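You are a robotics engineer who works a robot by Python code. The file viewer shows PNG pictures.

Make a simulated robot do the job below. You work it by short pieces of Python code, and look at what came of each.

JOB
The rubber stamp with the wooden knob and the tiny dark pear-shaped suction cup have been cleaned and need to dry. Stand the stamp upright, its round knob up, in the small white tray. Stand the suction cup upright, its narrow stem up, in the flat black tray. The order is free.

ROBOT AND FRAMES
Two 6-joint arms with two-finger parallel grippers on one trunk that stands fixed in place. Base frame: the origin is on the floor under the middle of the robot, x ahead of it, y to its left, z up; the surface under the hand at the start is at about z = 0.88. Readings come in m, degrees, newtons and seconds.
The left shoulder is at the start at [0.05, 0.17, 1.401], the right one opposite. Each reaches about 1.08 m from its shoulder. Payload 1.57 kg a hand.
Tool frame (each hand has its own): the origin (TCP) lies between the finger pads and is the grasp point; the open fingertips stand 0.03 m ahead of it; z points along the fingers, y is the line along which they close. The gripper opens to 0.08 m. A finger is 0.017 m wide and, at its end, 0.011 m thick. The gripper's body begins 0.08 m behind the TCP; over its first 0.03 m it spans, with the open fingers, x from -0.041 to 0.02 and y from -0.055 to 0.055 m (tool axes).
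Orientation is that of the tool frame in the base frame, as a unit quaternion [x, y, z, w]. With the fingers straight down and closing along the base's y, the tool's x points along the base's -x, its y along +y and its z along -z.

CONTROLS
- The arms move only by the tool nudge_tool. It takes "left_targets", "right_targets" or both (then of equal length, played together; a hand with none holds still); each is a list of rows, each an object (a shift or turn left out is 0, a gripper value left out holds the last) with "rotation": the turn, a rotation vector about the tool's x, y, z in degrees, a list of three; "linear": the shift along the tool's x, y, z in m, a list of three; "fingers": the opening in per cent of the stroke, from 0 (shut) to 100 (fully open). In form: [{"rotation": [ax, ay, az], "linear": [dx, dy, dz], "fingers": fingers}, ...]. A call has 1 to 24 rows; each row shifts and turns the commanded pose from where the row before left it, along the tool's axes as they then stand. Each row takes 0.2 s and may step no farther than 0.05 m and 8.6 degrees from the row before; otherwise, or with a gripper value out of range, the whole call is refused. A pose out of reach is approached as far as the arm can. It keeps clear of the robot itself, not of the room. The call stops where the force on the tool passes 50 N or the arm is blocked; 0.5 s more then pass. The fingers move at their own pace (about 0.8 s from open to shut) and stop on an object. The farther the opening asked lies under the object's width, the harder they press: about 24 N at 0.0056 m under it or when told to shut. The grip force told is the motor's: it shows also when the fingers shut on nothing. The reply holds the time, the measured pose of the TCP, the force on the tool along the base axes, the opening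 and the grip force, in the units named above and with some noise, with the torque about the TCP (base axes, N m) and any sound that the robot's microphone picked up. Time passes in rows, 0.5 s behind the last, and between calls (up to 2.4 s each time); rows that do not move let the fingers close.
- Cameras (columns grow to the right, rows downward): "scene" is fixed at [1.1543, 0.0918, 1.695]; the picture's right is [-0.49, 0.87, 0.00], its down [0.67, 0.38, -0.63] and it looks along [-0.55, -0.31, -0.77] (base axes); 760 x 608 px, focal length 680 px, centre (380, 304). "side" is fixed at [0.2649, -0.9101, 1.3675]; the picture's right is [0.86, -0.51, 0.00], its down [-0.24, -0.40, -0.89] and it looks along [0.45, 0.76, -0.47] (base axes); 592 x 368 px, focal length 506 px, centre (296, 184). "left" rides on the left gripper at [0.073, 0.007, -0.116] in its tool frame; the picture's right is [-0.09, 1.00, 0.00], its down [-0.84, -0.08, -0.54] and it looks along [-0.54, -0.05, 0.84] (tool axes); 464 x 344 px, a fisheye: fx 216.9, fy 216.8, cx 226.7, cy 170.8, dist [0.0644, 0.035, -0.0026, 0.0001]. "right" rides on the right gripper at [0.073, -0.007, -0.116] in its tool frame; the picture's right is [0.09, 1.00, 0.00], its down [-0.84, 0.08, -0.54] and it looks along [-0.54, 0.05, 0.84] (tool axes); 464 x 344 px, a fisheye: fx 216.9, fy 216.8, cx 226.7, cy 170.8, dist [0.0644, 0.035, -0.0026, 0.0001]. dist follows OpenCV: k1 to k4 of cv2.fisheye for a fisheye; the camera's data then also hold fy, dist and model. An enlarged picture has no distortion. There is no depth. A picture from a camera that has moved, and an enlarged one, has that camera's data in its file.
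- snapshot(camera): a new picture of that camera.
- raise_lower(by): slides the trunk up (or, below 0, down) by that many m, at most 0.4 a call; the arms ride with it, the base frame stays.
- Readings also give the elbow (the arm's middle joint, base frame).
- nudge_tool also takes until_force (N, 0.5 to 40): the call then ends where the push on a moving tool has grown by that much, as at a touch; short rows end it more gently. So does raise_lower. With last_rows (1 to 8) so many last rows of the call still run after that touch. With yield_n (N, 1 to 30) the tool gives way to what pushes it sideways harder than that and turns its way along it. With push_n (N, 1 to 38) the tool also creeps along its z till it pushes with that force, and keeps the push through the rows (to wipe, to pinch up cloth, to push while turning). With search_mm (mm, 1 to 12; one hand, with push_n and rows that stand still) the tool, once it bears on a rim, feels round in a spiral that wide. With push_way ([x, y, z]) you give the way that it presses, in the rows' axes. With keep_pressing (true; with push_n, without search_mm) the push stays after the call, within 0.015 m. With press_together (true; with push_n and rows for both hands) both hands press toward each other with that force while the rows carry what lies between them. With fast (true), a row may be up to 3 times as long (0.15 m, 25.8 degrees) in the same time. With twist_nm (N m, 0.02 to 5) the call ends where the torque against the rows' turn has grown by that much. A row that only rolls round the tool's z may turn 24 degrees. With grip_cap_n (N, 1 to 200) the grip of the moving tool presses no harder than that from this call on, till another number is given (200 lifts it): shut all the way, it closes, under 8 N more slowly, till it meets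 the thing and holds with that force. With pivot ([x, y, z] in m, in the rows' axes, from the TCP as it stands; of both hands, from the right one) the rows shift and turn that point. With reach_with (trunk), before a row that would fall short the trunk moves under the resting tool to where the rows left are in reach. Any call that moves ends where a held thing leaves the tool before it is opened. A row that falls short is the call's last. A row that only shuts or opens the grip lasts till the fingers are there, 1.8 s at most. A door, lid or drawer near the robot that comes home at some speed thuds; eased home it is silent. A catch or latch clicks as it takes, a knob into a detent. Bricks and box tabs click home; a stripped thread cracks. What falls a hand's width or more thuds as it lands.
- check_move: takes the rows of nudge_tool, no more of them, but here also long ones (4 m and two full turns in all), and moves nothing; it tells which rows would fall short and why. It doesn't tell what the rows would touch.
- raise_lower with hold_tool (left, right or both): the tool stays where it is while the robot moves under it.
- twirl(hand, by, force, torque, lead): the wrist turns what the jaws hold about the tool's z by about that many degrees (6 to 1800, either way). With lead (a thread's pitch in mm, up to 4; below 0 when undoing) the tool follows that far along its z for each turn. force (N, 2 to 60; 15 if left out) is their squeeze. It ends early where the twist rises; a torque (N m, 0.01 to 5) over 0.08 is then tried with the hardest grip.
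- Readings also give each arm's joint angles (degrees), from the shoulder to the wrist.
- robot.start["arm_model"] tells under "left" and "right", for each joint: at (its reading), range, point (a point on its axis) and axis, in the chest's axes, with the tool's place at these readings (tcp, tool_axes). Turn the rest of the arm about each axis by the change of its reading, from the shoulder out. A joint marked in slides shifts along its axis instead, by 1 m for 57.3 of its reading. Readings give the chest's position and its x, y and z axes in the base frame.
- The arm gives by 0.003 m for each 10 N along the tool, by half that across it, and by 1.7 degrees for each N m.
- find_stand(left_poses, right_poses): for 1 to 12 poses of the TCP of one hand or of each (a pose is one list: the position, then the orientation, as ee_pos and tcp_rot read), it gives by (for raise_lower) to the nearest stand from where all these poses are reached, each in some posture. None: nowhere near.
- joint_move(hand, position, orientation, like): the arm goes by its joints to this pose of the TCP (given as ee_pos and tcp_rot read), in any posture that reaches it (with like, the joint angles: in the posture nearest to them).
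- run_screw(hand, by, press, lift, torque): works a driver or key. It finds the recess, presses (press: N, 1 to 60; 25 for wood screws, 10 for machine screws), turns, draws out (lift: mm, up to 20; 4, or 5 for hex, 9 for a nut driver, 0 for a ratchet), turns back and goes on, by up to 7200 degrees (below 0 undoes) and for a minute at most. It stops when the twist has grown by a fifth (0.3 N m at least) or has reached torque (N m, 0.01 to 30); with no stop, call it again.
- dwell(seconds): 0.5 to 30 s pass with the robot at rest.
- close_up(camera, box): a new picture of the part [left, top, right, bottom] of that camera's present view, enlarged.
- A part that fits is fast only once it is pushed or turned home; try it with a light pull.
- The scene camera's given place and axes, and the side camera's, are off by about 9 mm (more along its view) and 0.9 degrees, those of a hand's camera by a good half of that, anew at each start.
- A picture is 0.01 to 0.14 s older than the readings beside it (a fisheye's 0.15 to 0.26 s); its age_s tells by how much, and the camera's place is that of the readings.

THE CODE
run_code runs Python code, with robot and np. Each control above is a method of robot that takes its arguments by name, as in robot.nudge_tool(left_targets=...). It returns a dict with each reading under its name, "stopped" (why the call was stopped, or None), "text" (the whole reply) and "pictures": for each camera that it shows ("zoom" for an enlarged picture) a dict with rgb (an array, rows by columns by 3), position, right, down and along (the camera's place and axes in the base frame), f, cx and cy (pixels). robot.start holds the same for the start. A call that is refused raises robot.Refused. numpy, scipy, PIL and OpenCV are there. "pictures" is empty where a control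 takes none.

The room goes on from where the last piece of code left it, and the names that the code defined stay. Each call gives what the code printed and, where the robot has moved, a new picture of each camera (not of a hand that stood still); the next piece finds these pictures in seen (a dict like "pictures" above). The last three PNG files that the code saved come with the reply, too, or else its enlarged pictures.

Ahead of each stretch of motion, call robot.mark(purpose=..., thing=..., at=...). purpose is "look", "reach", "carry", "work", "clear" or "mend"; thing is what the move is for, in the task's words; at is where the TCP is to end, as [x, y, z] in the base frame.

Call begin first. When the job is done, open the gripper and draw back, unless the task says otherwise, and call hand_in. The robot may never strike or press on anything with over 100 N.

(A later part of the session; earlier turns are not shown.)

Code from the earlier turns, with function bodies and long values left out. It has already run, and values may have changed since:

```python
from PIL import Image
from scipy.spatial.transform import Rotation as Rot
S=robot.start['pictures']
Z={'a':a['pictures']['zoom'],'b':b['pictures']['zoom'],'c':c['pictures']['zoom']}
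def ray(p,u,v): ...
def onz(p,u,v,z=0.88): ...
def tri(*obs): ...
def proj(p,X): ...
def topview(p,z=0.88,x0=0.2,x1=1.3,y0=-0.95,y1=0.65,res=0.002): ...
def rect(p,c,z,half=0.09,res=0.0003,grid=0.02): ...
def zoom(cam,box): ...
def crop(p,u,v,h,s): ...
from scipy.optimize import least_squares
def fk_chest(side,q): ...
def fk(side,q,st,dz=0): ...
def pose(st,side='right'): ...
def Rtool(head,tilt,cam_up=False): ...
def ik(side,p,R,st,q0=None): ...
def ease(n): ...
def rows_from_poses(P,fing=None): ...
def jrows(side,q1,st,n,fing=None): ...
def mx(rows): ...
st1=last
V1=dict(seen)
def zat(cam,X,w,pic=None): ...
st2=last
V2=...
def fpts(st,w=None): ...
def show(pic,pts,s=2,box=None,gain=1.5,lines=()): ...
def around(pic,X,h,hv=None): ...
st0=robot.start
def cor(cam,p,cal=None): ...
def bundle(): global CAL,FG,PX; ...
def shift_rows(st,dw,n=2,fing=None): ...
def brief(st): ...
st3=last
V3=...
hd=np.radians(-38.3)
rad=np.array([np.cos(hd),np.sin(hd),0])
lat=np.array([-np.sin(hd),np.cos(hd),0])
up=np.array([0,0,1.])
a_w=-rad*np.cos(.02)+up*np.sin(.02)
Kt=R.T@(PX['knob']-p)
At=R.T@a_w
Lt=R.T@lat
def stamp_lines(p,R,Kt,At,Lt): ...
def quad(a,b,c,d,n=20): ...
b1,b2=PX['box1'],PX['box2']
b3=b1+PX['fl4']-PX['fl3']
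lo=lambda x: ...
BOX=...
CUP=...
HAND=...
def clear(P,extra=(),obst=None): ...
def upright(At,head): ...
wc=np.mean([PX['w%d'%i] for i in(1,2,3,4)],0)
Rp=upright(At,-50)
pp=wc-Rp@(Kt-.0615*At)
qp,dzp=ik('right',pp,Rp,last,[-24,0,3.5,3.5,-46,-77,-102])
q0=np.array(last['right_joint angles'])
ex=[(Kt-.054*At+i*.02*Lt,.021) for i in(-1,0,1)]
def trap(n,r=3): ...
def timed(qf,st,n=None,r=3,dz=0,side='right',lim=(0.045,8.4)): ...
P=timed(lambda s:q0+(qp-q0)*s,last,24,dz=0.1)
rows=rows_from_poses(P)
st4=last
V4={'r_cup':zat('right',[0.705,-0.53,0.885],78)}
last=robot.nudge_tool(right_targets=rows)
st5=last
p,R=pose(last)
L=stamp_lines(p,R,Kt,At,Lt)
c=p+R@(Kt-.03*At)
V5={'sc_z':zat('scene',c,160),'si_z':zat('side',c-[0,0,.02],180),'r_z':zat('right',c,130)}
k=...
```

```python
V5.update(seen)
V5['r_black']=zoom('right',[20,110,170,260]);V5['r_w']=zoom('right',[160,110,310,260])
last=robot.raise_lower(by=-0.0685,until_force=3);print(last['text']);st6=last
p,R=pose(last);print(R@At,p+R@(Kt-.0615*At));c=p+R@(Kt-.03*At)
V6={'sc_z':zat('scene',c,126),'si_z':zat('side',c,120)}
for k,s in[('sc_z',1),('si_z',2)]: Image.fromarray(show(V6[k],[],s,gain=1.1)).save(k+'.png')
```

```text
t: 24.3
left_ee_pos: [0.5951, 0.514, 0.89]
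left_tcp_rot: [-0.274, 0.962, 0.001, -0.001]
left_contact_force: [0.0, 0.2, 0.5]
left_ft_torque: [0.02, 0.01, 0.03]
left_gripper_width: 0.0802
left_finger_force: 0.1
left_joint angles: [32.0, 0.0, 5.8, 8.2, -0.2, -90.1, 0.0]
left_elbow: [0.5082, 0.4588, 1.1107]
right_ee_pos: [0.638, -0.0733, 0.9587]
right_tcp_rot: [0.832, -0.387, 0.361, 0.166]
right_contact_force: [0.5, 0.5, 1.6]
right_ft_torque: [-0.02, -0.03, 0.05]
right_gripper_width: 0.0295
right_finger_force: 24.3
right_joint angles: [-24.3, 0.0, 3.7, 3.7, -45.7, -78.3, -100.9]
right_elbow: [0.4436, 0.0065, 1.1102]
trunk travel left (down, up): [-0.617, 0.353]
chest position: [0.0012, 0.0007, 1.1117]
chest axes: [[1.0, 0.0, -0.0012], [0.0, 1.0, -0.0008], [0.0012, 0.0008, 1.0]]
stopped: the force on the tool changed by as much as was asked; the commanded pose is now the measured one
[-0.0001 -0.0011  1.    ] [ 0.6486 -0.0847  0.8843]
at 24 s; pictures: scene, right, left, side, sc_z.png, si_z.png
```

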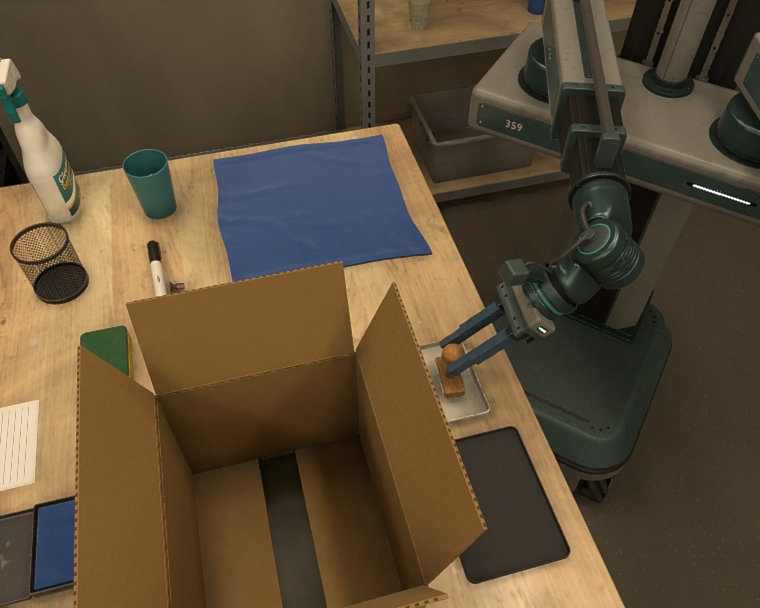

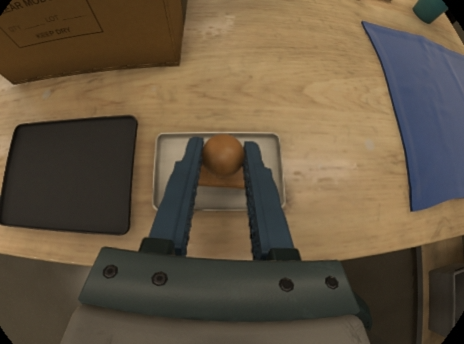

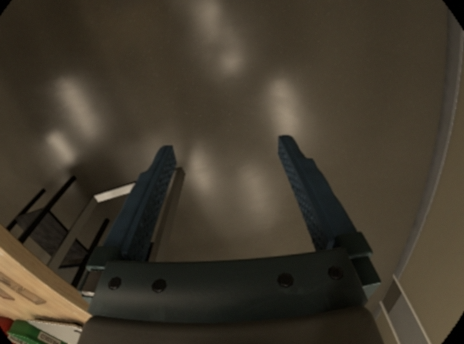

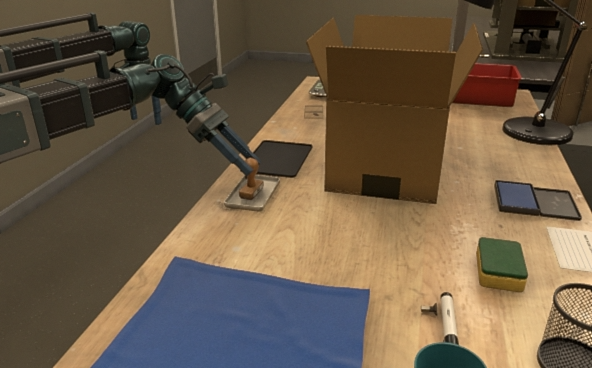

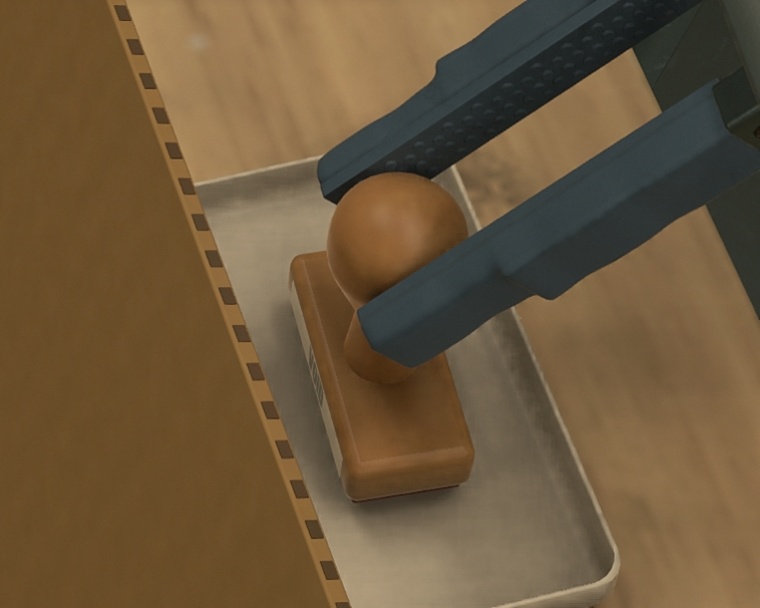

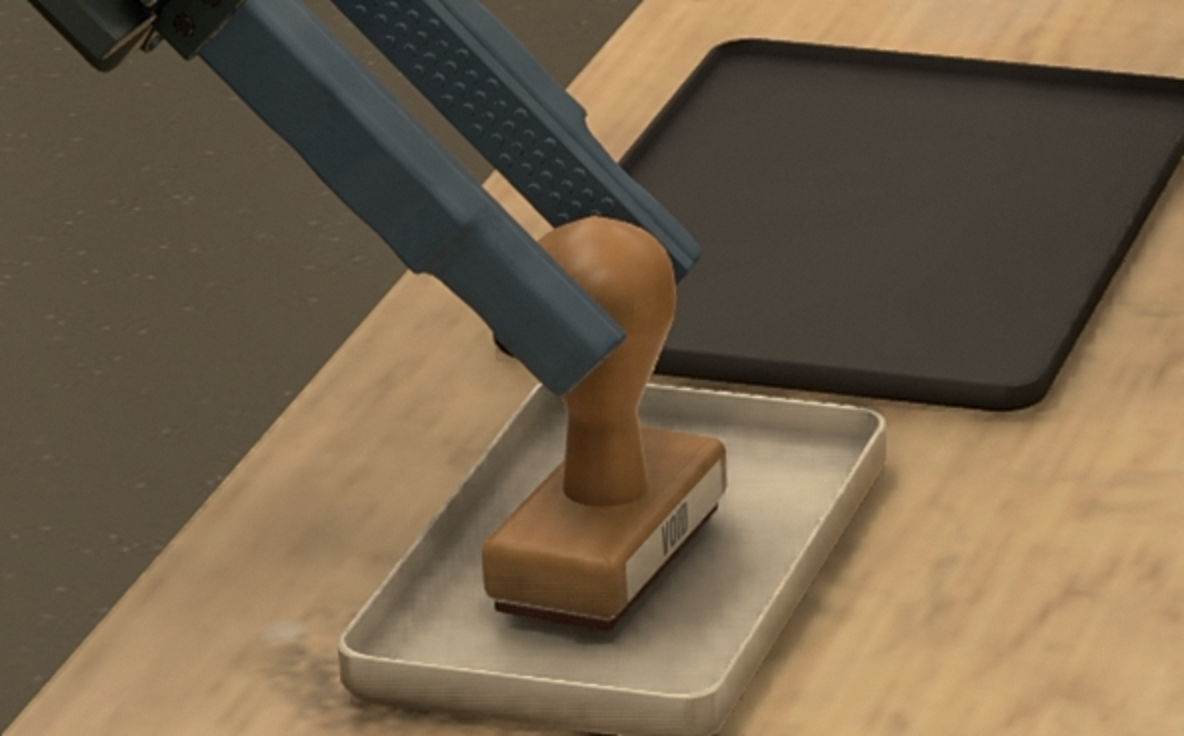

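```python
V6.update(seen)
cc=np.array([0.708,-0.530,0.887])
CV=[('scene',Z['a'],60),('side',Z['b2'],60),('right',Z['c2'],60),('right',V2['r_cup'],60),('right',V3['r_cup'],60),('right',V4['r_cup'],60)]
ims=[];BX=[]
for cam,pic,h in CV:
    q=cor(cam,pic);bx=around(q,cc,66);BX.append(bx);ims.append(show(q,[],4,bx,gain=1.7))
print(BX)
Image.fromarray(np.vstack([np.hstack(ims[:3]),np.hstack(ims[3:])])).save('o.png')
```

```text
[(227, 420, 359, 552), (210, 125, 342, 257), (174, 169, 306, 301), (145, 204, 277, 336), (152, 187, 284, 319), (145, 211, 277, 343)]
at 24 s; pictures: o.png
```

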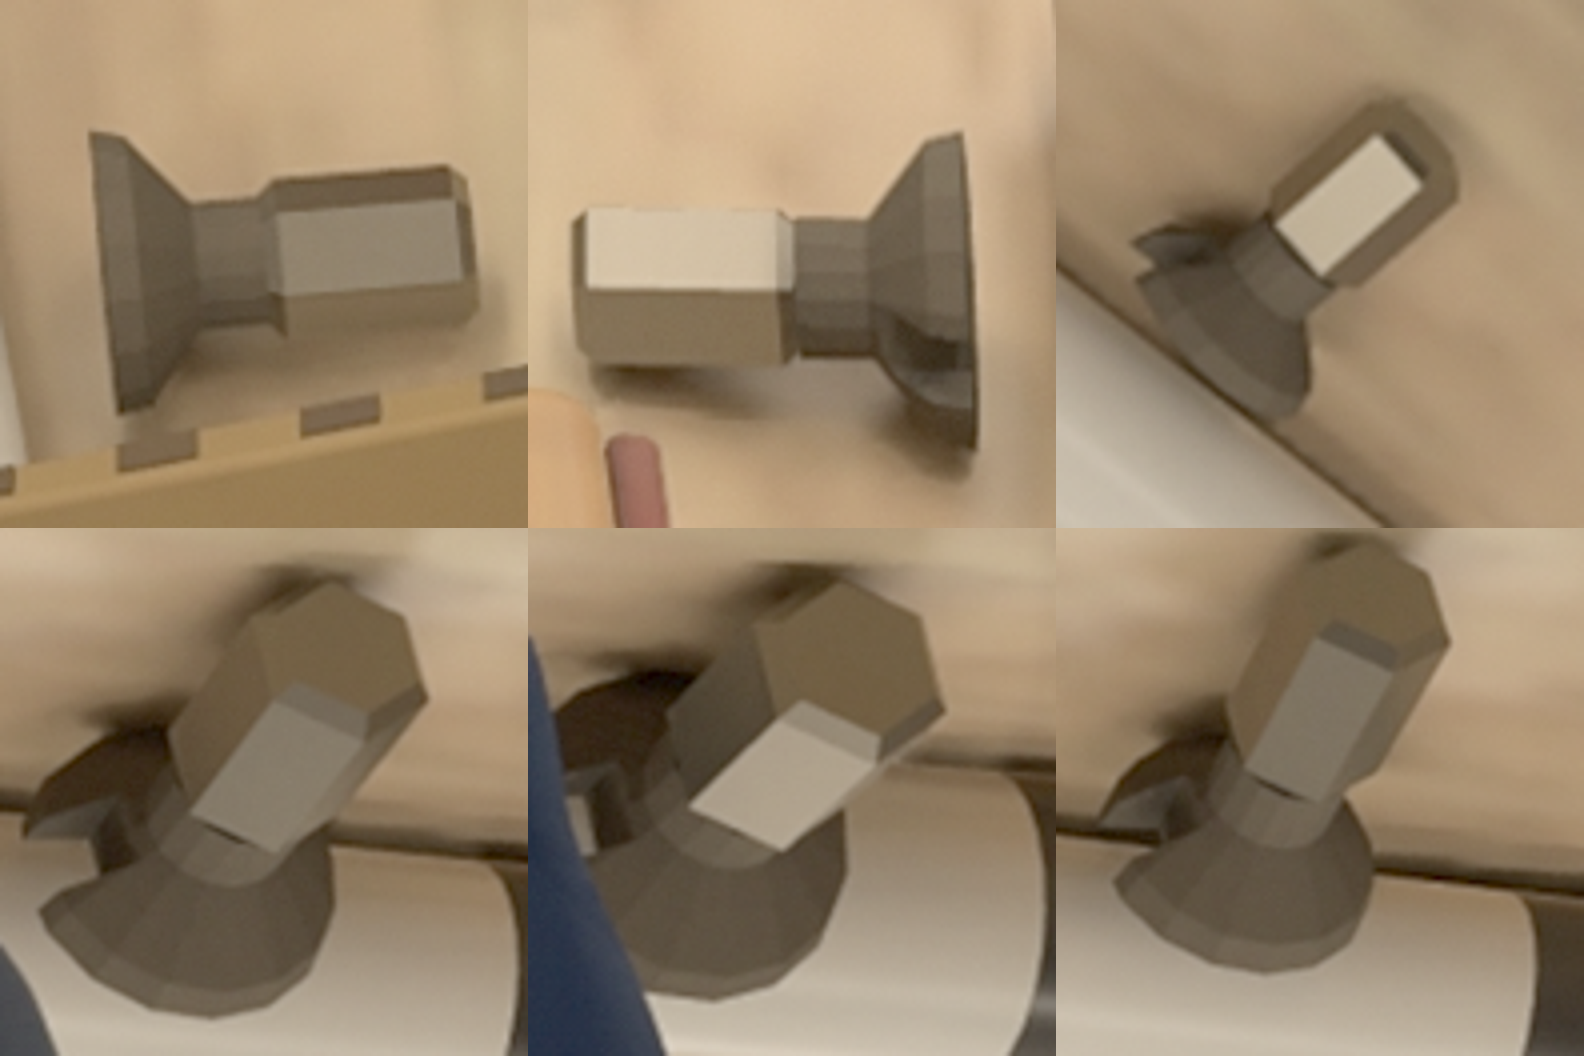

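```python
raw=[{(-1,0):(449,166),(-1,1):(274,179),(0,0):(454,200),(0,1):(278,212),(1,0):(461,280),(1,1):(284,294),(2,0):(464,324),(2,1):(287,337)},
{(0,0):(587,209),(-1,0):(587,288),(0,1):(776,211),(-1,1):(778,290),(-2,0):(590,365),(-2,1):(780,366)},
{(0,0):(1423,186),(-1,0):(1377,134),(0,1):(1322,277),(-1,1):(1275,226)},
{(0,0):(366,733),(-1,0):(277,701),(0,1):(277,853),(-1,1):(191,814),(1,0):(428,697)},
{(0,0):(877,762),(-1,0):(778,717),(0,1):(783,851),(-1,1):(689,807),(1,0):(945,712),(-2,1):(668,715)},
{(0,0):(1396,670),(-1,0):(1316,638),(0,1):(1321,800),(-1,1):(1245,769),(1,0):(1450,643)}]
def cframe(h,el):
    h,el=np.radians([h,el]);r=np.array([np.cos(h),np.sin(h),0]);l=np.array([-np.sin(h),np.cos(h),0])
    return -r*np.cos(el)+up*np.sin(el),l,r*np.sin(el)+up*np.cos(el)
def res(x):
    a,l,n=cframe(x[3],x[4]);r=[]
    for i,(cam,pic,_) in enumerate(CV):
        q=cor(cam,pic);off=x[8+2*i:10+2*i];sc=pic['f']/np.linalg.norm(x[:3]-q['position']);r+=list(off/0.001)
        for (k,e),(u,v) in raw[i].items():
            t=np.radians(x[5]+60*k);X=x[:3]-e*x[7]*a+x[6]*(n*np.cos(t)+l*np.sin(t))
            r+=list((proj(q,X)[0]+off*sc-[BX[i][0]+(u-528*(i%3))/4,BX[i][1]+(v-528*(i//3))/4])/0.5)
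    return np.array(r)
s=least_squares(res,np.r_[.699,-.523,.884,-36,-10,15,.005,.011,np.zeros(12)],x_scale=np.r_[[.001]*3,1,1,1,[.001]*14]);print(s.x,np.sqrt(np.mean(s.fun**2)))
cx=s.x.copy();ca,cl,cn=cframe(cx[3],cx[4])
def cup_lines(O,a,l,n,ph,LEN=0.0228,RB=0.009):
    ring=lambda s,r,N,p0=0:[O+s*a+r*(n*np.cos(t)+l*np.sin(t)) for t in np.radians(p0+np.linspace(0,360,N+1))]
    return [ring(0,cx[6],6,ph),ring(-cx[7],cx[6],6,ph),ring(-LEN,RB,24),ring(-LEN+.0058,.004,16)]
L=cup_lines(cx[:3],ca,cl,cn,cx[5]);ims=[]
for i,(cam,pic,h) in enumerate(CV):
    q=cor(cam,pic);sc=pic['f']/np.linalg.norm(cx[:3]-q['position']);q['cx']+=cx[8+2*i]*sc;q['cy']+=cx[9+2*i]*sc
    ims.append(show(q,[],4,BX[i],gain=1.7,lines=L))
Image.fromarray(np.vstack([np.hstack(ims[:3]),np.hstack(ims[3:])])).save('o.png')
print('lowest',[np.min(np.array(r)[:,2]) for r in L])
print('black tray');BT=[onz(cor('right',V6['right']),u,v,0.888) for u,v in[(135,117),(128,233),(1,222),(17,125)]];print(np.array(BT),np.mean(BT,0))
```

```text
[  0.6994  -0.5235   0.8836 -44.3757 -10.6003   9.2564   0.0049   0.0105
   0.0004  -0.0003  -0.0002  -0.0007   0.0002   0.0001   0.0008   0.0008
  -0.0004  -0.       0.0001  -0.0015] 0.7196061669114784
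lowest [np.float64(0.8787880125970624), np.float64(0.880722076903531), np.float64(0.8789015683135789), np.float64(0.8827492899187016)]
black tray
[[ 0.761  -0.0632  0.888 ]
 [ 0.6735  0.0217  0.888 ]
 [ 0.7936  0.139   0.888 ]
 [ 0.8813  0.0548  0.888 ]] [0.7774 0.0381 0.888 ]
at 24 s; pictures: o.png
```

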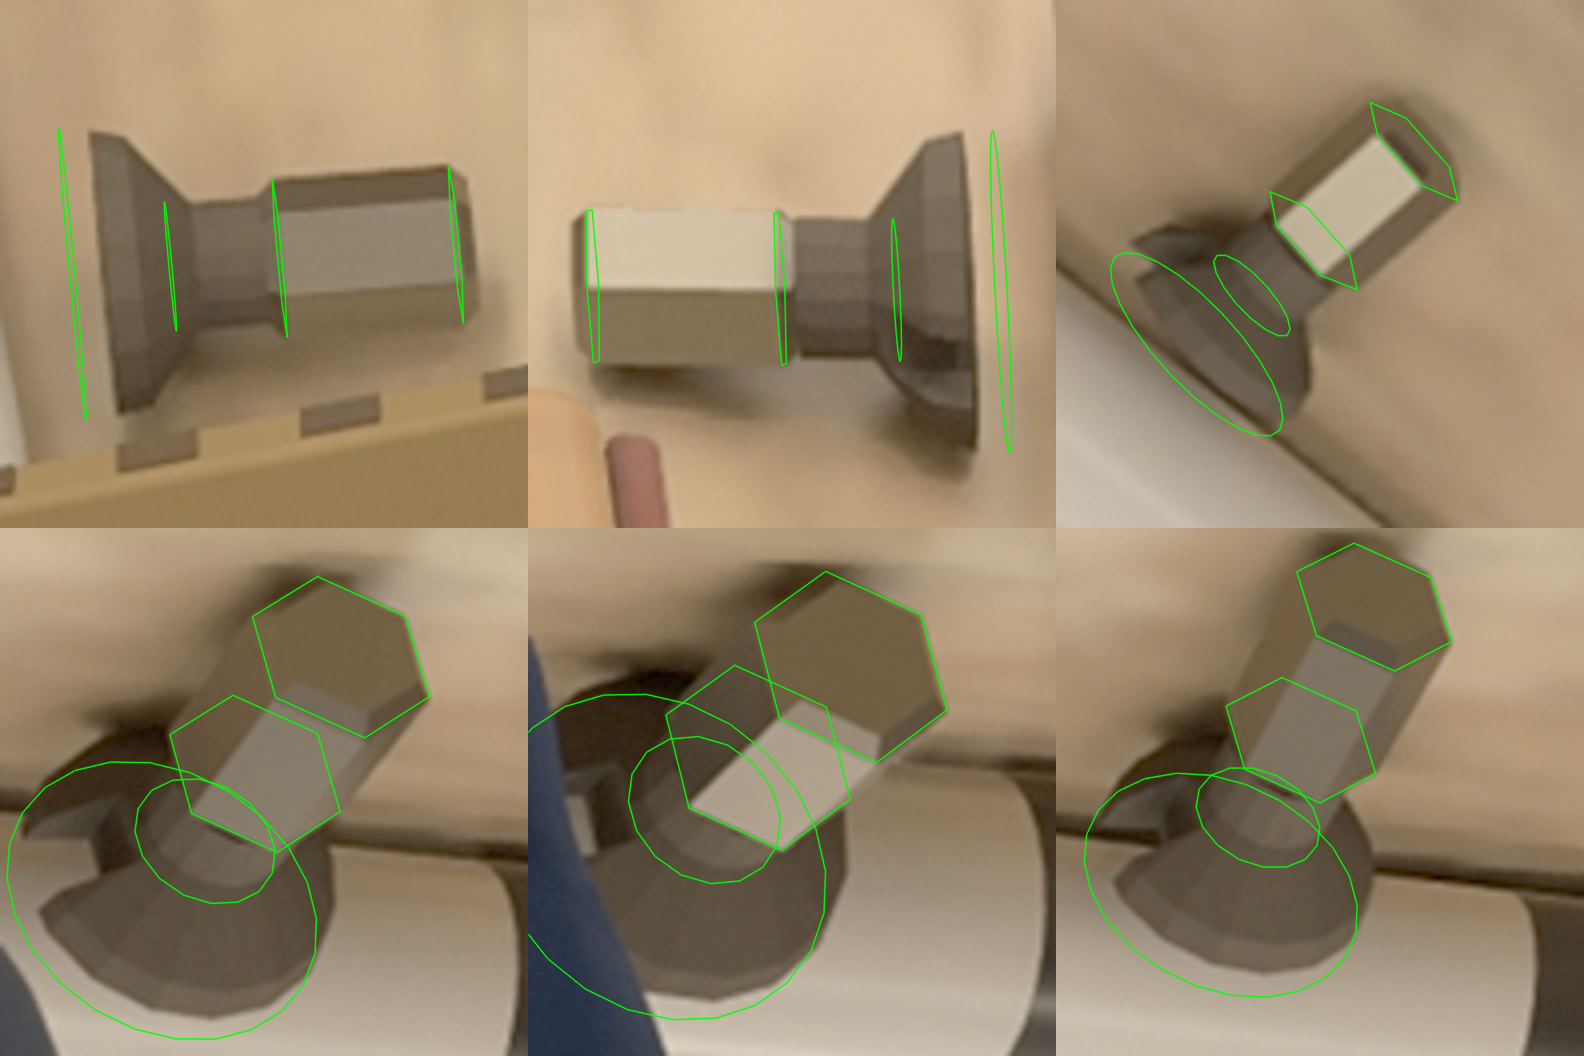

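```python
cO=cx[:3].copy();cB=cO-0.021*ca
Rg2=Rtool(cx[3],47)
C1=cB+0.020*ca-0.0038*cn;pg2=C1-Rg2@np.array([0.0085,0,0.03]);print('C1',C1,'tcp',pg2)
qg2,dz2=ik('right',pg2,Rg2,last,[25,0,5,5,-10,-45,15]);print(qg2,dz2)
q0=np.array(last['right_joint angles'])
p,R=pose(last);sk=p+R@Kt
STAMP=np.array([sk+[.017*np.cos(t),.017*np.sin(t),z] for t in np.linspace(0,6.28,12) for z in np.linspace(-.06,.017,8)])
OB={'box':BOX,'cup':CUP,'stamp':STAMP}
P=timed(lambda s:q0+(qg2-q0)*s,last,24,dz=0.065)
fing=np.interp(np.arange(24),[0,8,18,23],[62,62,28,28]);rows=rows_from_poses(P,fing);cl_=clear(P,obst=OB);print(cl_,mx(rows))
t=robot.check_move(right_targets=rows)['text'];print(t)
assert mx(rows)[1]<8.6 and min(cl_.values())>0.015 and t.startswith('every')
robot.mark(purpose='clear',thing='rubber stamp',at=(p+[0,0,.065]).tolist())
last=robot.nudge_tool(right_targets=[{'fingers':62}]);brief(last)
last=robot.raise_lower(by=0.065);brief(last)
Image.fromarray(zat('side',sk,150)['rgb']).save('si_z.png')
```

```text
C1 [ 0.7006 -0.5247  0.88  ] tcp [ 0.6891 -0.5134  0.9067]
[ 23.9471   0.       4.9212   4.9212 -20.4474 -46.781   28.623 ] -0.05270387424632143
{'box': 0.059, 'cup': 0.107, 'stamp': 0.033, 'table': 0.082} (np.float64(0.023617137907548127), np.float64(8.396918638411943))
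every row is in reach
t 25.1 stopped None pos [0.6389, -0.0734, 0.9603] rot [0.833, -0.386, 0.361, 0.166] F [0.6, -0.3, 0.2] w 0.0496 grip 0.1 q [-24.3, 0.0, 3.7, 3.7, -45.6, -78.3, -100.9] chest [0.0011, 0.0007, 1.1117]
t 26.4 stopped None pos [0.6394, -0.0736, 1.0235] rot [0.832, -0.387, 0.36, 0.167] F [0.6, -0.2, 1.0] w 0.0496 grip 0.0 q [-24.2, 0.0, 3.7, 3.7, -45.7, -78.3, -101.0] chest [0.0008, 0.0007, 1.1767]
at 26 s; pictures: scene, right, left, side, si_z.png
```

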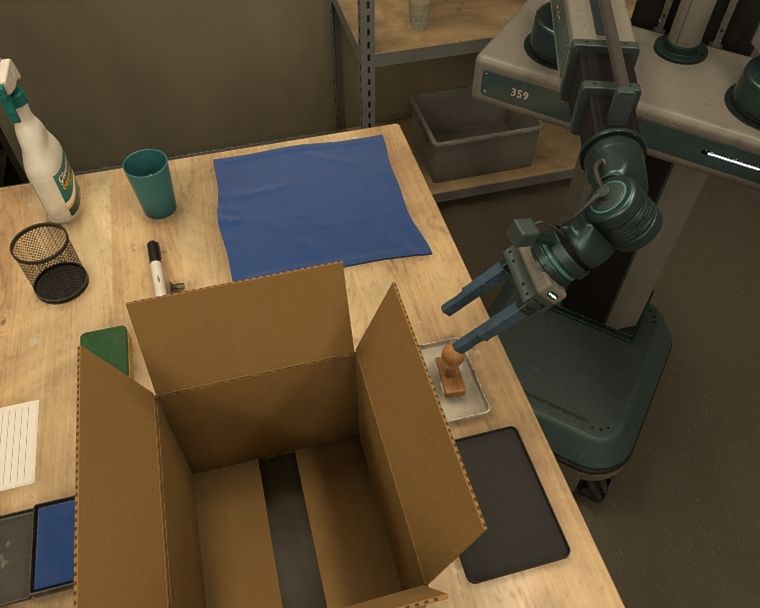

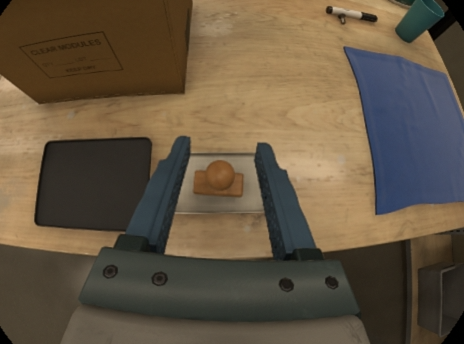

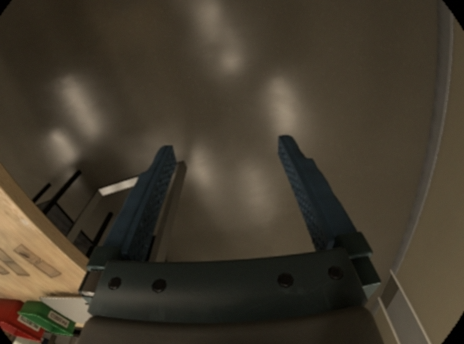

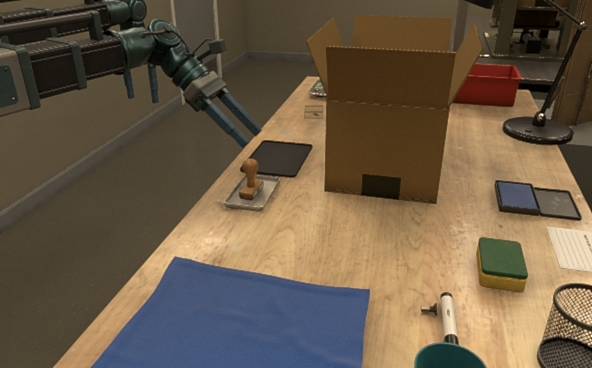

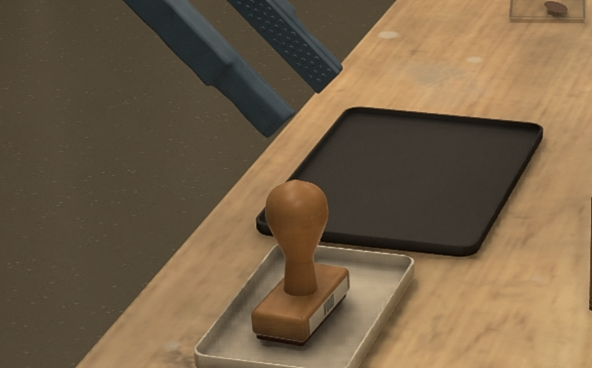

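```python
robot.mark(purpose='reach',thing='suction cup',at=pg2.tolist())
last=robot.nudge_tool(right_targets=rows);brief(last)
assert last['stopped'] is None and np.linalg.norm(np.array(last['right_ee_pos'][:2])-pg2[:2])<0.008
last=robot.raise_lower(by=pg2[2]+0.018-last['right_ee_pos'][2]);brief(last);st7=last
V7={'sc_z':zat('scene',cc+[0,0,.01],120),'si_z':zat('side',cc+[0,0,.01],96),'r_z':zat('right',cO+[0,0,.008],78)}
def finger_lines(st,p=None):
    p0,R=pose(st);p=p0 if p is None else p;w=st['right_gripper_width']/2+0.0009
    return [[p+R@np.array([x,sy*w,z]) for x,z in[(.0083,0),(.0083,.0298),(-.0083,.0298),(-.0083,0)]] for sy in(1,-1)]
L=cup_lines(cO,ca,cl,cn,cx[5],0.021,0.0088)+finger_lines(last)
ims=[]
for k,cam in[('sc_z','scene'),('si_z','side'),('r_z','right')]:
    q=cor(cam,V7[k]);bx=around(q,cO+[0.003,-0.003,.012],140 if cam!='right' else 140);print(bx);ims.append(show(q,[],3,bx,lines=L));Image.fromarray(ims[-1]).save(k+'.png')
p,R=pose(last);print(pg2-p,np.degrees(Rot.from_matrix(R.T@Rg2).as_rotvec()))
```

```text
t 32.1 stopped None pos [0.6906, -0.5139, 1.0245] rot [0.348, 0.849, -0.15, 0.367] F [0.2, 0.9, 0.2] w 0.0224 grip 0.1 q [23.9, 0.0, 5.0, 5.0, -20.5, -47.0, 28.9] chest [0.0013, -0.0008, 1.176]
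t 33.8 stopped None pos [0.69, -0.5134, 0.9253] rot [0.348, 0.849, -0.15, 0.368] F [0.3, -0.2, 0.5] w 0.0224 grip 0.0 q [23.9, 0.0, 4.9, 4.9, -20.5, -47.0, 28.9] chest [0.0011, 0.0007, 1.0757]
(273, 155, 553, 435)
(136, 81, 416, 361)
(77, 157, 357, 437)
[-0.0009 -0.     -0.0186] [-0.0652 -0.1646 -0.173 ]
at 34 s; pictures: scene, right, left, side, sc_z.png, si_z.png, r_z.png
```

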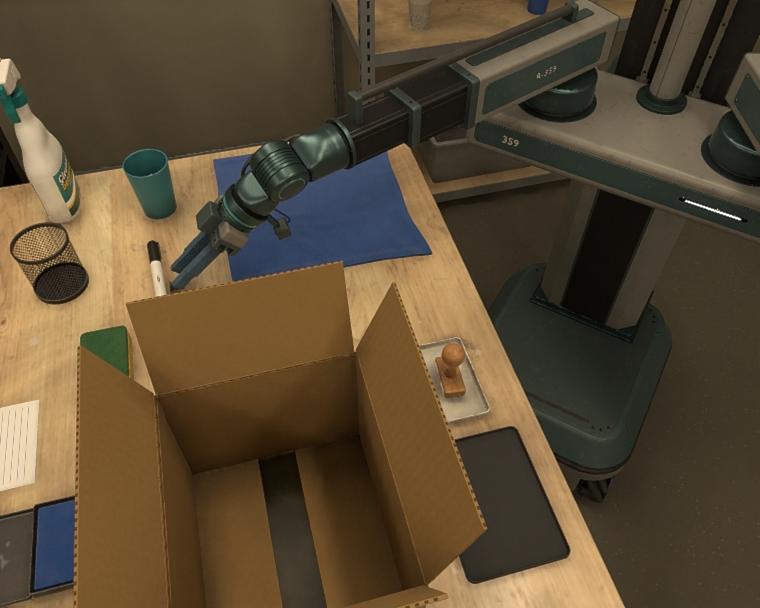

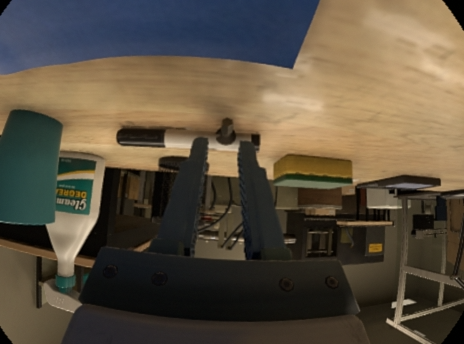

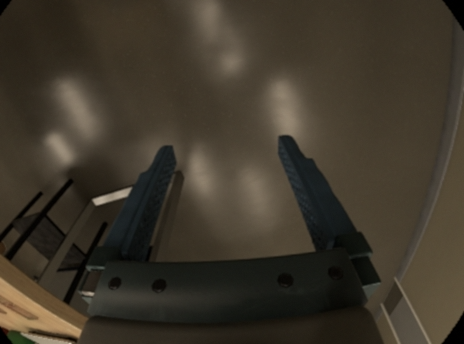

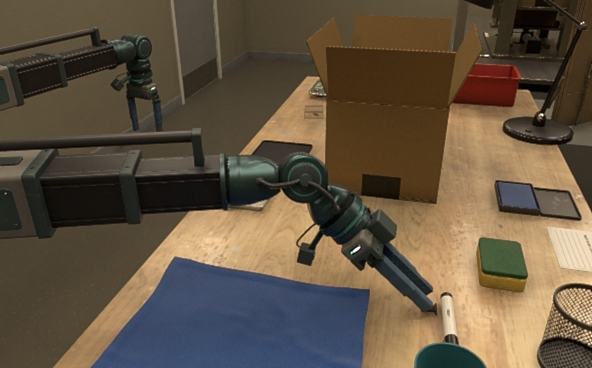

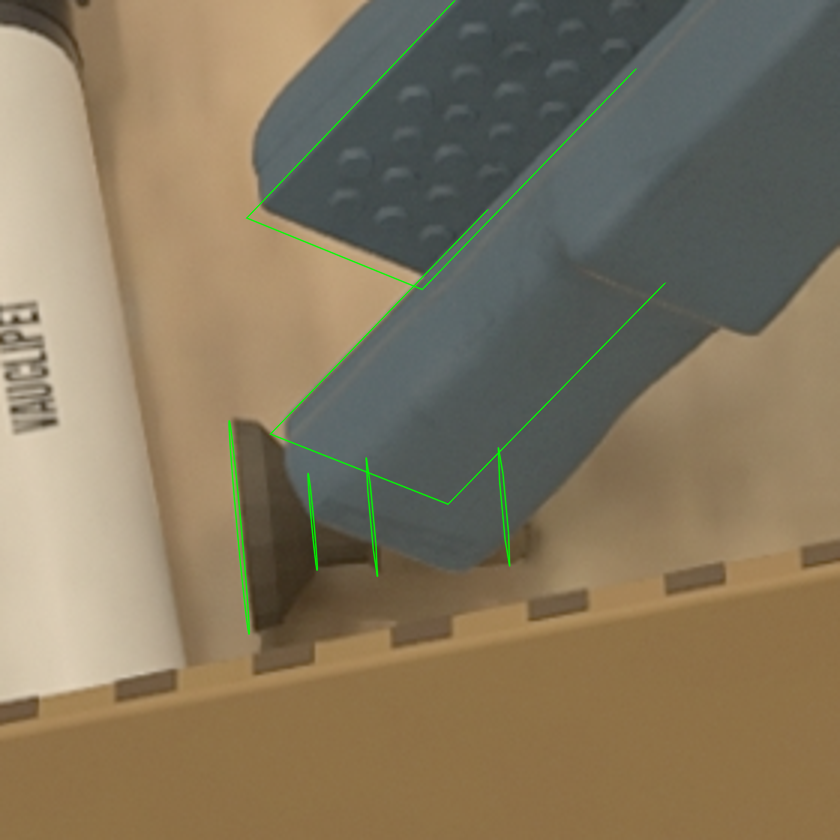

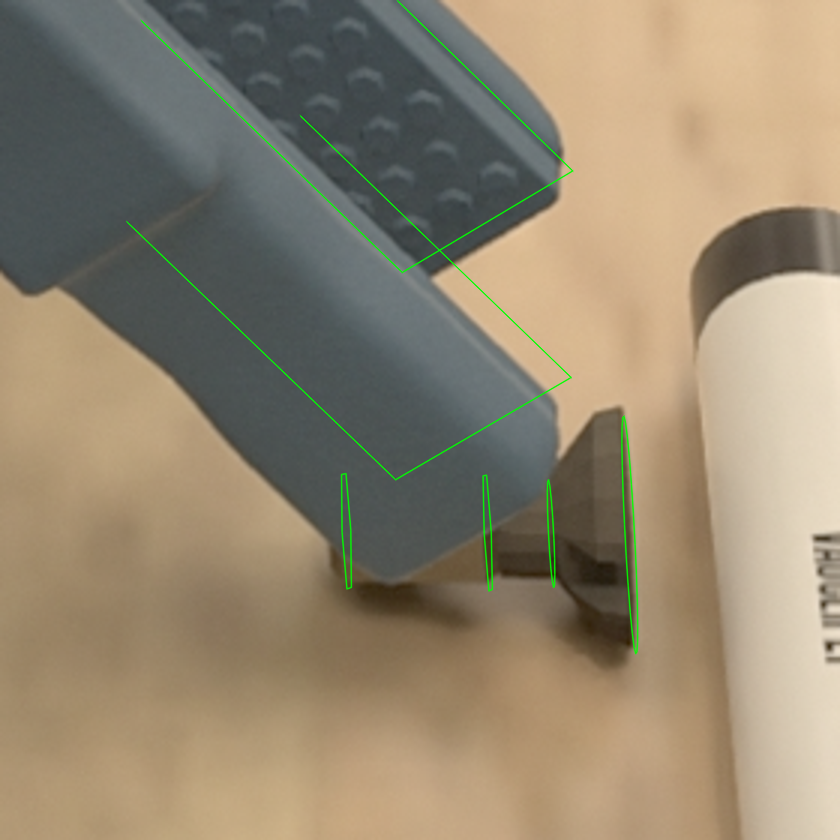

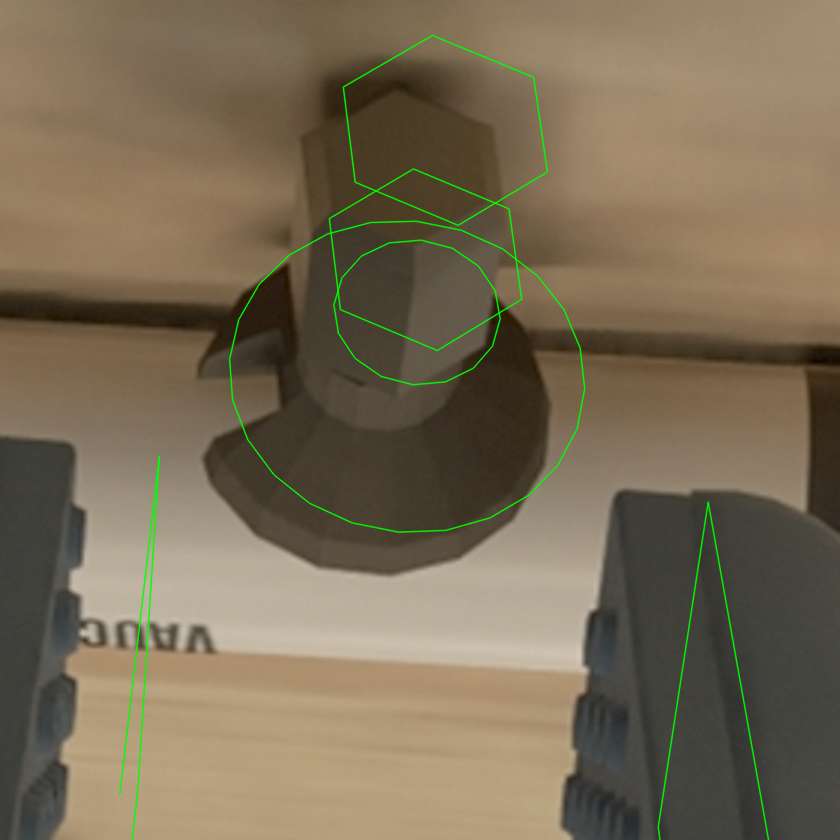

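```python
V7.update(seen)
# hand camera in the tool frame (mean over all views)
Ms=[];ts=[]
for pic,st in[(S['right'],st0),(V1['right'],st1),(V2['right'],st2),(V2['r_z'],st2),(V3['right'],st3),(V3['r_z'],st3),(V4['r_cup'],st4),(V5['right'],st5),(V5['r_z'],st5),(V6['right'],st6),(V7['right'],st7),(V7['r_z'],st7)]:
    p,R=pose(st);Ms.append(R.T@np.stack([pic['right'],pic['down'],pic['along']],1));ts.append(R.T@(pic['position']-p))
print(np.array(ts))
Mt=Rot.from_matrix(np.array(Ms)).mean().as_matrix();tt=np.array([.073,-.007,-.116])
def handcam(pic,p,R):
    q=dict(pic);q['position']=p+R@tt;q['right'],q['down'],q['along']=(R@Mt).T;return cor('right',q)
w=last['right_gripper_width']/2+.0009
ft=lambda sy,sx,w=w:np.array([sx*.0081,sy*w,.0298])
q=handcam(V7['r_z'],np.zeros(3),np.eye(3))
ob=np.array([[77+75/3,157+443/3],[77+619/3,157+489/3]]);pr=proj(q,[ft(-1,1),ft(1,1)]);print('finger px obs-pred',ob-pr)
dpx=(ob-pr).mean(0)
p,R=pose(last)
def res(d):
    r=[]
    for cam,k,o,pts in[('scene','sc_z',(273,155),{(-1,-1):(261,205),(1,-1):(285,424)}),('side','si_z',(136,81),{(1,-1):(559,201),(-1,-1):(556,405)})]:
        q=cor(cam,V7[k]);i=0 if cam=='scene' else 1;sc=q['f']/np.linalg.norm(cO-q['position'])
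        for key,uv in pts.items(): r+=list((proj(q,p+d+R@ft(*key))[0]+cx[8+2*i:10+2*i]*sc-np.array(o)-np.array(uv)/3)/sc)
    q=handcam(V7['r_z'],p+d,R);sc=q['f']/np.linalg.norm(cO-q['position'])
    for (k,e),uv in{(0,1):(399,397),(2,0):(494,127),(-2,0):(301,137)}.items():
        t=np.radians(cx[5]+60*k);X=cO-e*cx[7]*ca+cx[6]*(cn*np.cos(t)+cl*np.sin(t));r+=list((proj(q,X)[0]+dpx-np.array([77,157])-np.array(uv)/3)/sc)
    return np.array(r)*1000
s=least_squares(res,np.zeros(3),x_scale=.001);print(s.x,s.fun)
need=pg2-(p+s.x);rad2=np.cross(cl,up);print('need',need,'along',need@rad2,'lat',need@cl)
```

```text
[[ 0.0709 -0.0067 -0.1164]
 [ 0.0717 -0.006  -0.1166]
 [ 0.072  -0.0049 -0.1164]
 [ 0.072  -0.0049 -0.1164]
 [ 0.0735 -0.0064 -0.115 ]
 [ 0.0735 -0.0064 -0.115 ]
 [ 0.0734 -0.0058 -0.1155]
 [ 0.0734 -0.0059 -0.1167]
 [ 0.0734 -0.0059 -0.1167]
 [ 0.0738 -0.0084 -0.1156]
 [ 0.0724 -0.0089 -0.1163]
 [ 0.0724 -0.0089 -0.1163]]
finger px obs-pred [[-12.6657  -8.3107]
 [-14.3487  -8.1847]]
[-0.002  -0.0012 -0.0022] [ 0.2731  0.5817  0.2573  0.261  -0.2003  0.2615 -0.1183  0.5889 -0.0109
 -0.5149  0.0463 -0.5233  0.1782 -0.5186]
need [ 0.0011  0.0012 -0.0164] along -8.234492392119242e-05 lat 0.0016249776607080509
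at 34 s; pictures: none, as the robot has not moved
```

```python
last=robot.nudge_tool(right_targets=shift_rows(last,0.0016*cl,1));brief(last)
last=robot.raise_lower(by=-0.0161,until_force=3);brief(last);st8=last
V8={'sc_z':zat('scene',cc+[0,0,.01],120),'si_z':zat('side',cc+[0,0,.01],96),'r_z':zoom('right',[184,106,262,184])}
for k,bx in[('sc_z',(273,185,553,465)),('si_z',(136,88,416,368)),('r_z',(92,92,372,372))]: Image.fromarray(show(V8[k],[],3,bx)).save(k+'.png')
```

```text
t 34.4 stopped None pos [0.6903, -0.5128, 0.9245] rot [0.348, 0.85, -0.149, 0.367] F [0.1, -0.3, 0.2] w 0.0224 grip 0.1 q [23.8, 0.0, 5.0, 5.0, -20.5, -47.1, 29.0] chest [0.0012, 0.0008, 1.0757]
t 36.0 stopped None pos [0.6901, -0.5129, 0.9083] rot [0.348, 0.849, -0.15, 0.368] F [0.1, 0.0, -0.3] w 0.0224 grip 0.1 q [23.8, 0.0, 5.0, 5.0, -20.6, -46.9, 29.0] chest [0.0014, 0.0004, 1.0592]
at 36 s; pictures: scene, right, left, side, sc_z.png, si_z.png, r_z.png
```

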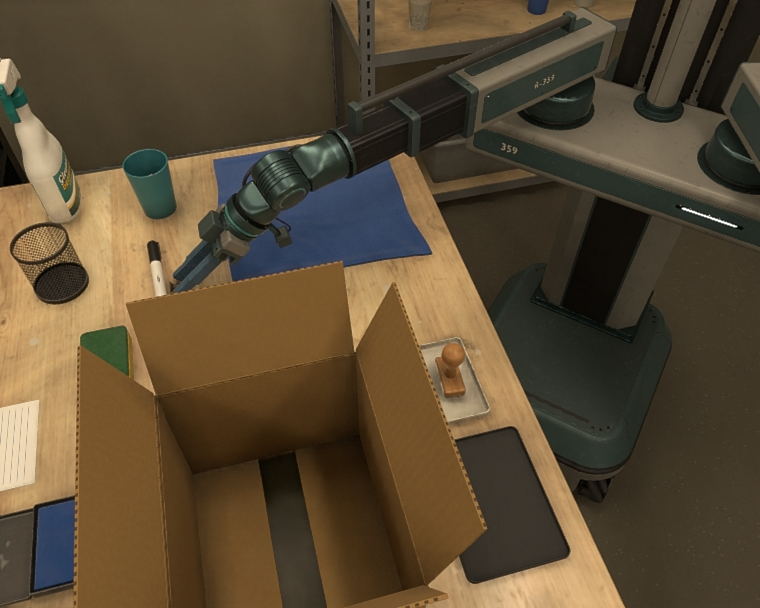

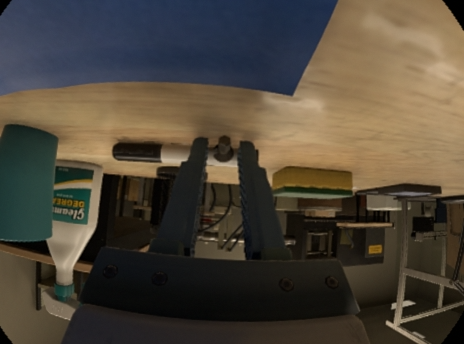

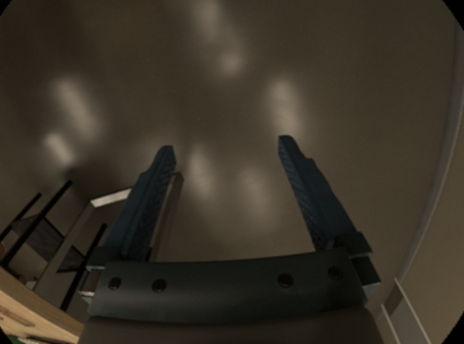

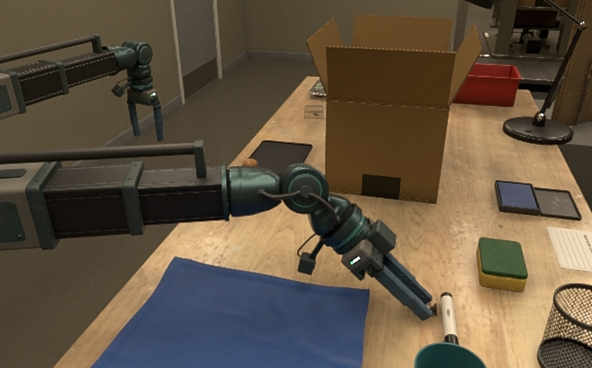

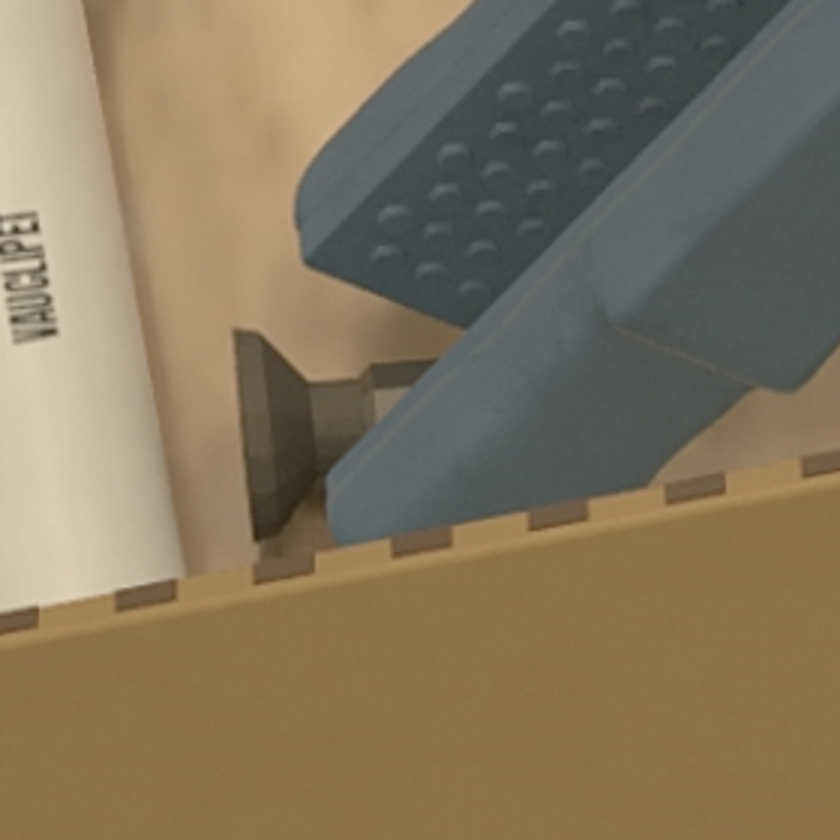

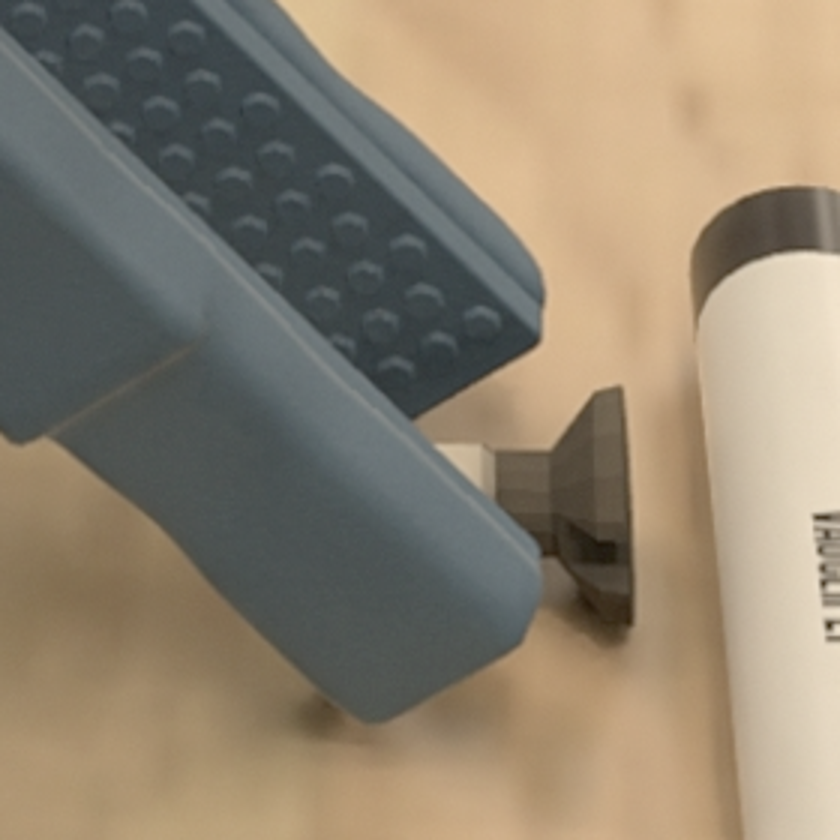

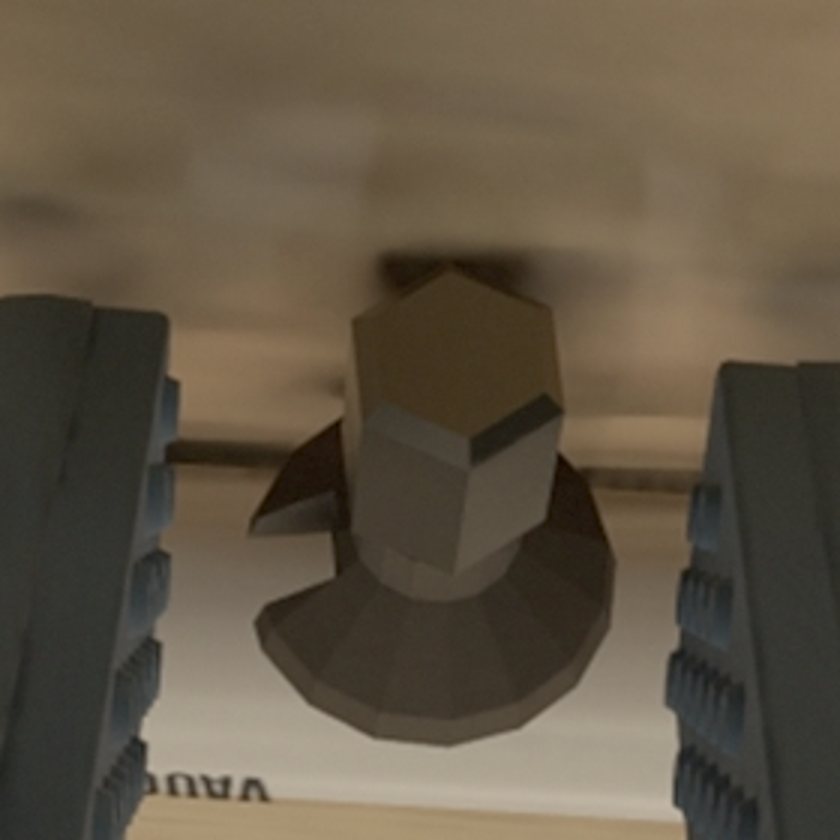

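```python
last=robot.raise_lower(by=-0.0016,until_force=3);brief(last)
V9={'r_z0':zoom('right',[184,106,262,184])}
last=robot.nudge_tool(right_targets=[{'fingers':0}],grip_cap_n=14);print(last['text']);st9=last
V9.update({'sc_z':zat('scene',cc+[0,0,.01],120),'si_z':zat('side',cc+[0,0,.01],96),'r_z':zoom('right',[184,106,262,184])})
for k,bx in[('sc_z',(273,185,553,465)),('si_z',(136,88,416,368))]: Image.fromarray(show(V9[k],[],3,bx)).save(k+'.png')
Image.fromarray(np.hstack([show(V9[k],[],3,(92,92,372,372)) for k in('r_z','r_z0')])).save('r_z.png')
```

```text
t 36.7 stopped None pos [0.6895, -0.5131, 0.9063] rot [0.348, 0.849, -0.15, 0.368] F [0.1, -0.4, 0.5] w 0.0224 grip 0.1 q [23.7, 0.0, 5.0, 5.0, -20.6, -47.0, 29.1] chest [0.0006, 0.0006, 1.0567]
t: 37.9
left_ee_pos: [0.5964, 0.5105, 0.838]
left_tcp_rot: [-0.275, 0.961, 0.002, -0.002]
left_contact_force: [0.3, 0.5, 0.2]
left_mean force: [-0.05, -0.15, -0.22]
left_ft_torque: [-0.01, 0.02, -0.02]
left_gripper_width: 0.0802
left_finger_force: 0.0
left_joint angles: [32.0, 0.0, 5.8, 8.2, -0.2, -90.1, 0.0]
left_elbow: [0.51, 0.4603, 1.0584]
right_ee_pos: [0.6896, -0.5133, 0.9064]
right_tcp_rot: [0.348, 0.849, -0.151, 0.367]
right_contact_force: [1.0, -1.8, 0.9]
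right_mean force: [-0.06, -0.11, 0.38]
right_ft_torque: [-0.04, -0.03, 0.02]
right_gripper_width: 0.0086
right_finger_force: 15.8
right_joint angles: [23.7, 0.0, 5.0, 5.0, -20.8, -47.1, 29.1]
right_elbow: [0.4826, -0.3604, 1.0614]
right joints allow a turn about the tool's z of: [140.0, -200.0]
trunk travel left (down, up): [-0.564, 0.406]
chest position: [0.0006, 0.0005, 1.0567]
chest axes: [[1.0, 0.0, -0.0012], [0.0, 1.0, -0.0001], [0.0012, 0.0001, 1.0]]
at 38 s; pictures: scene, right, side, sc_z.png, si_z.png, r_z.png
```

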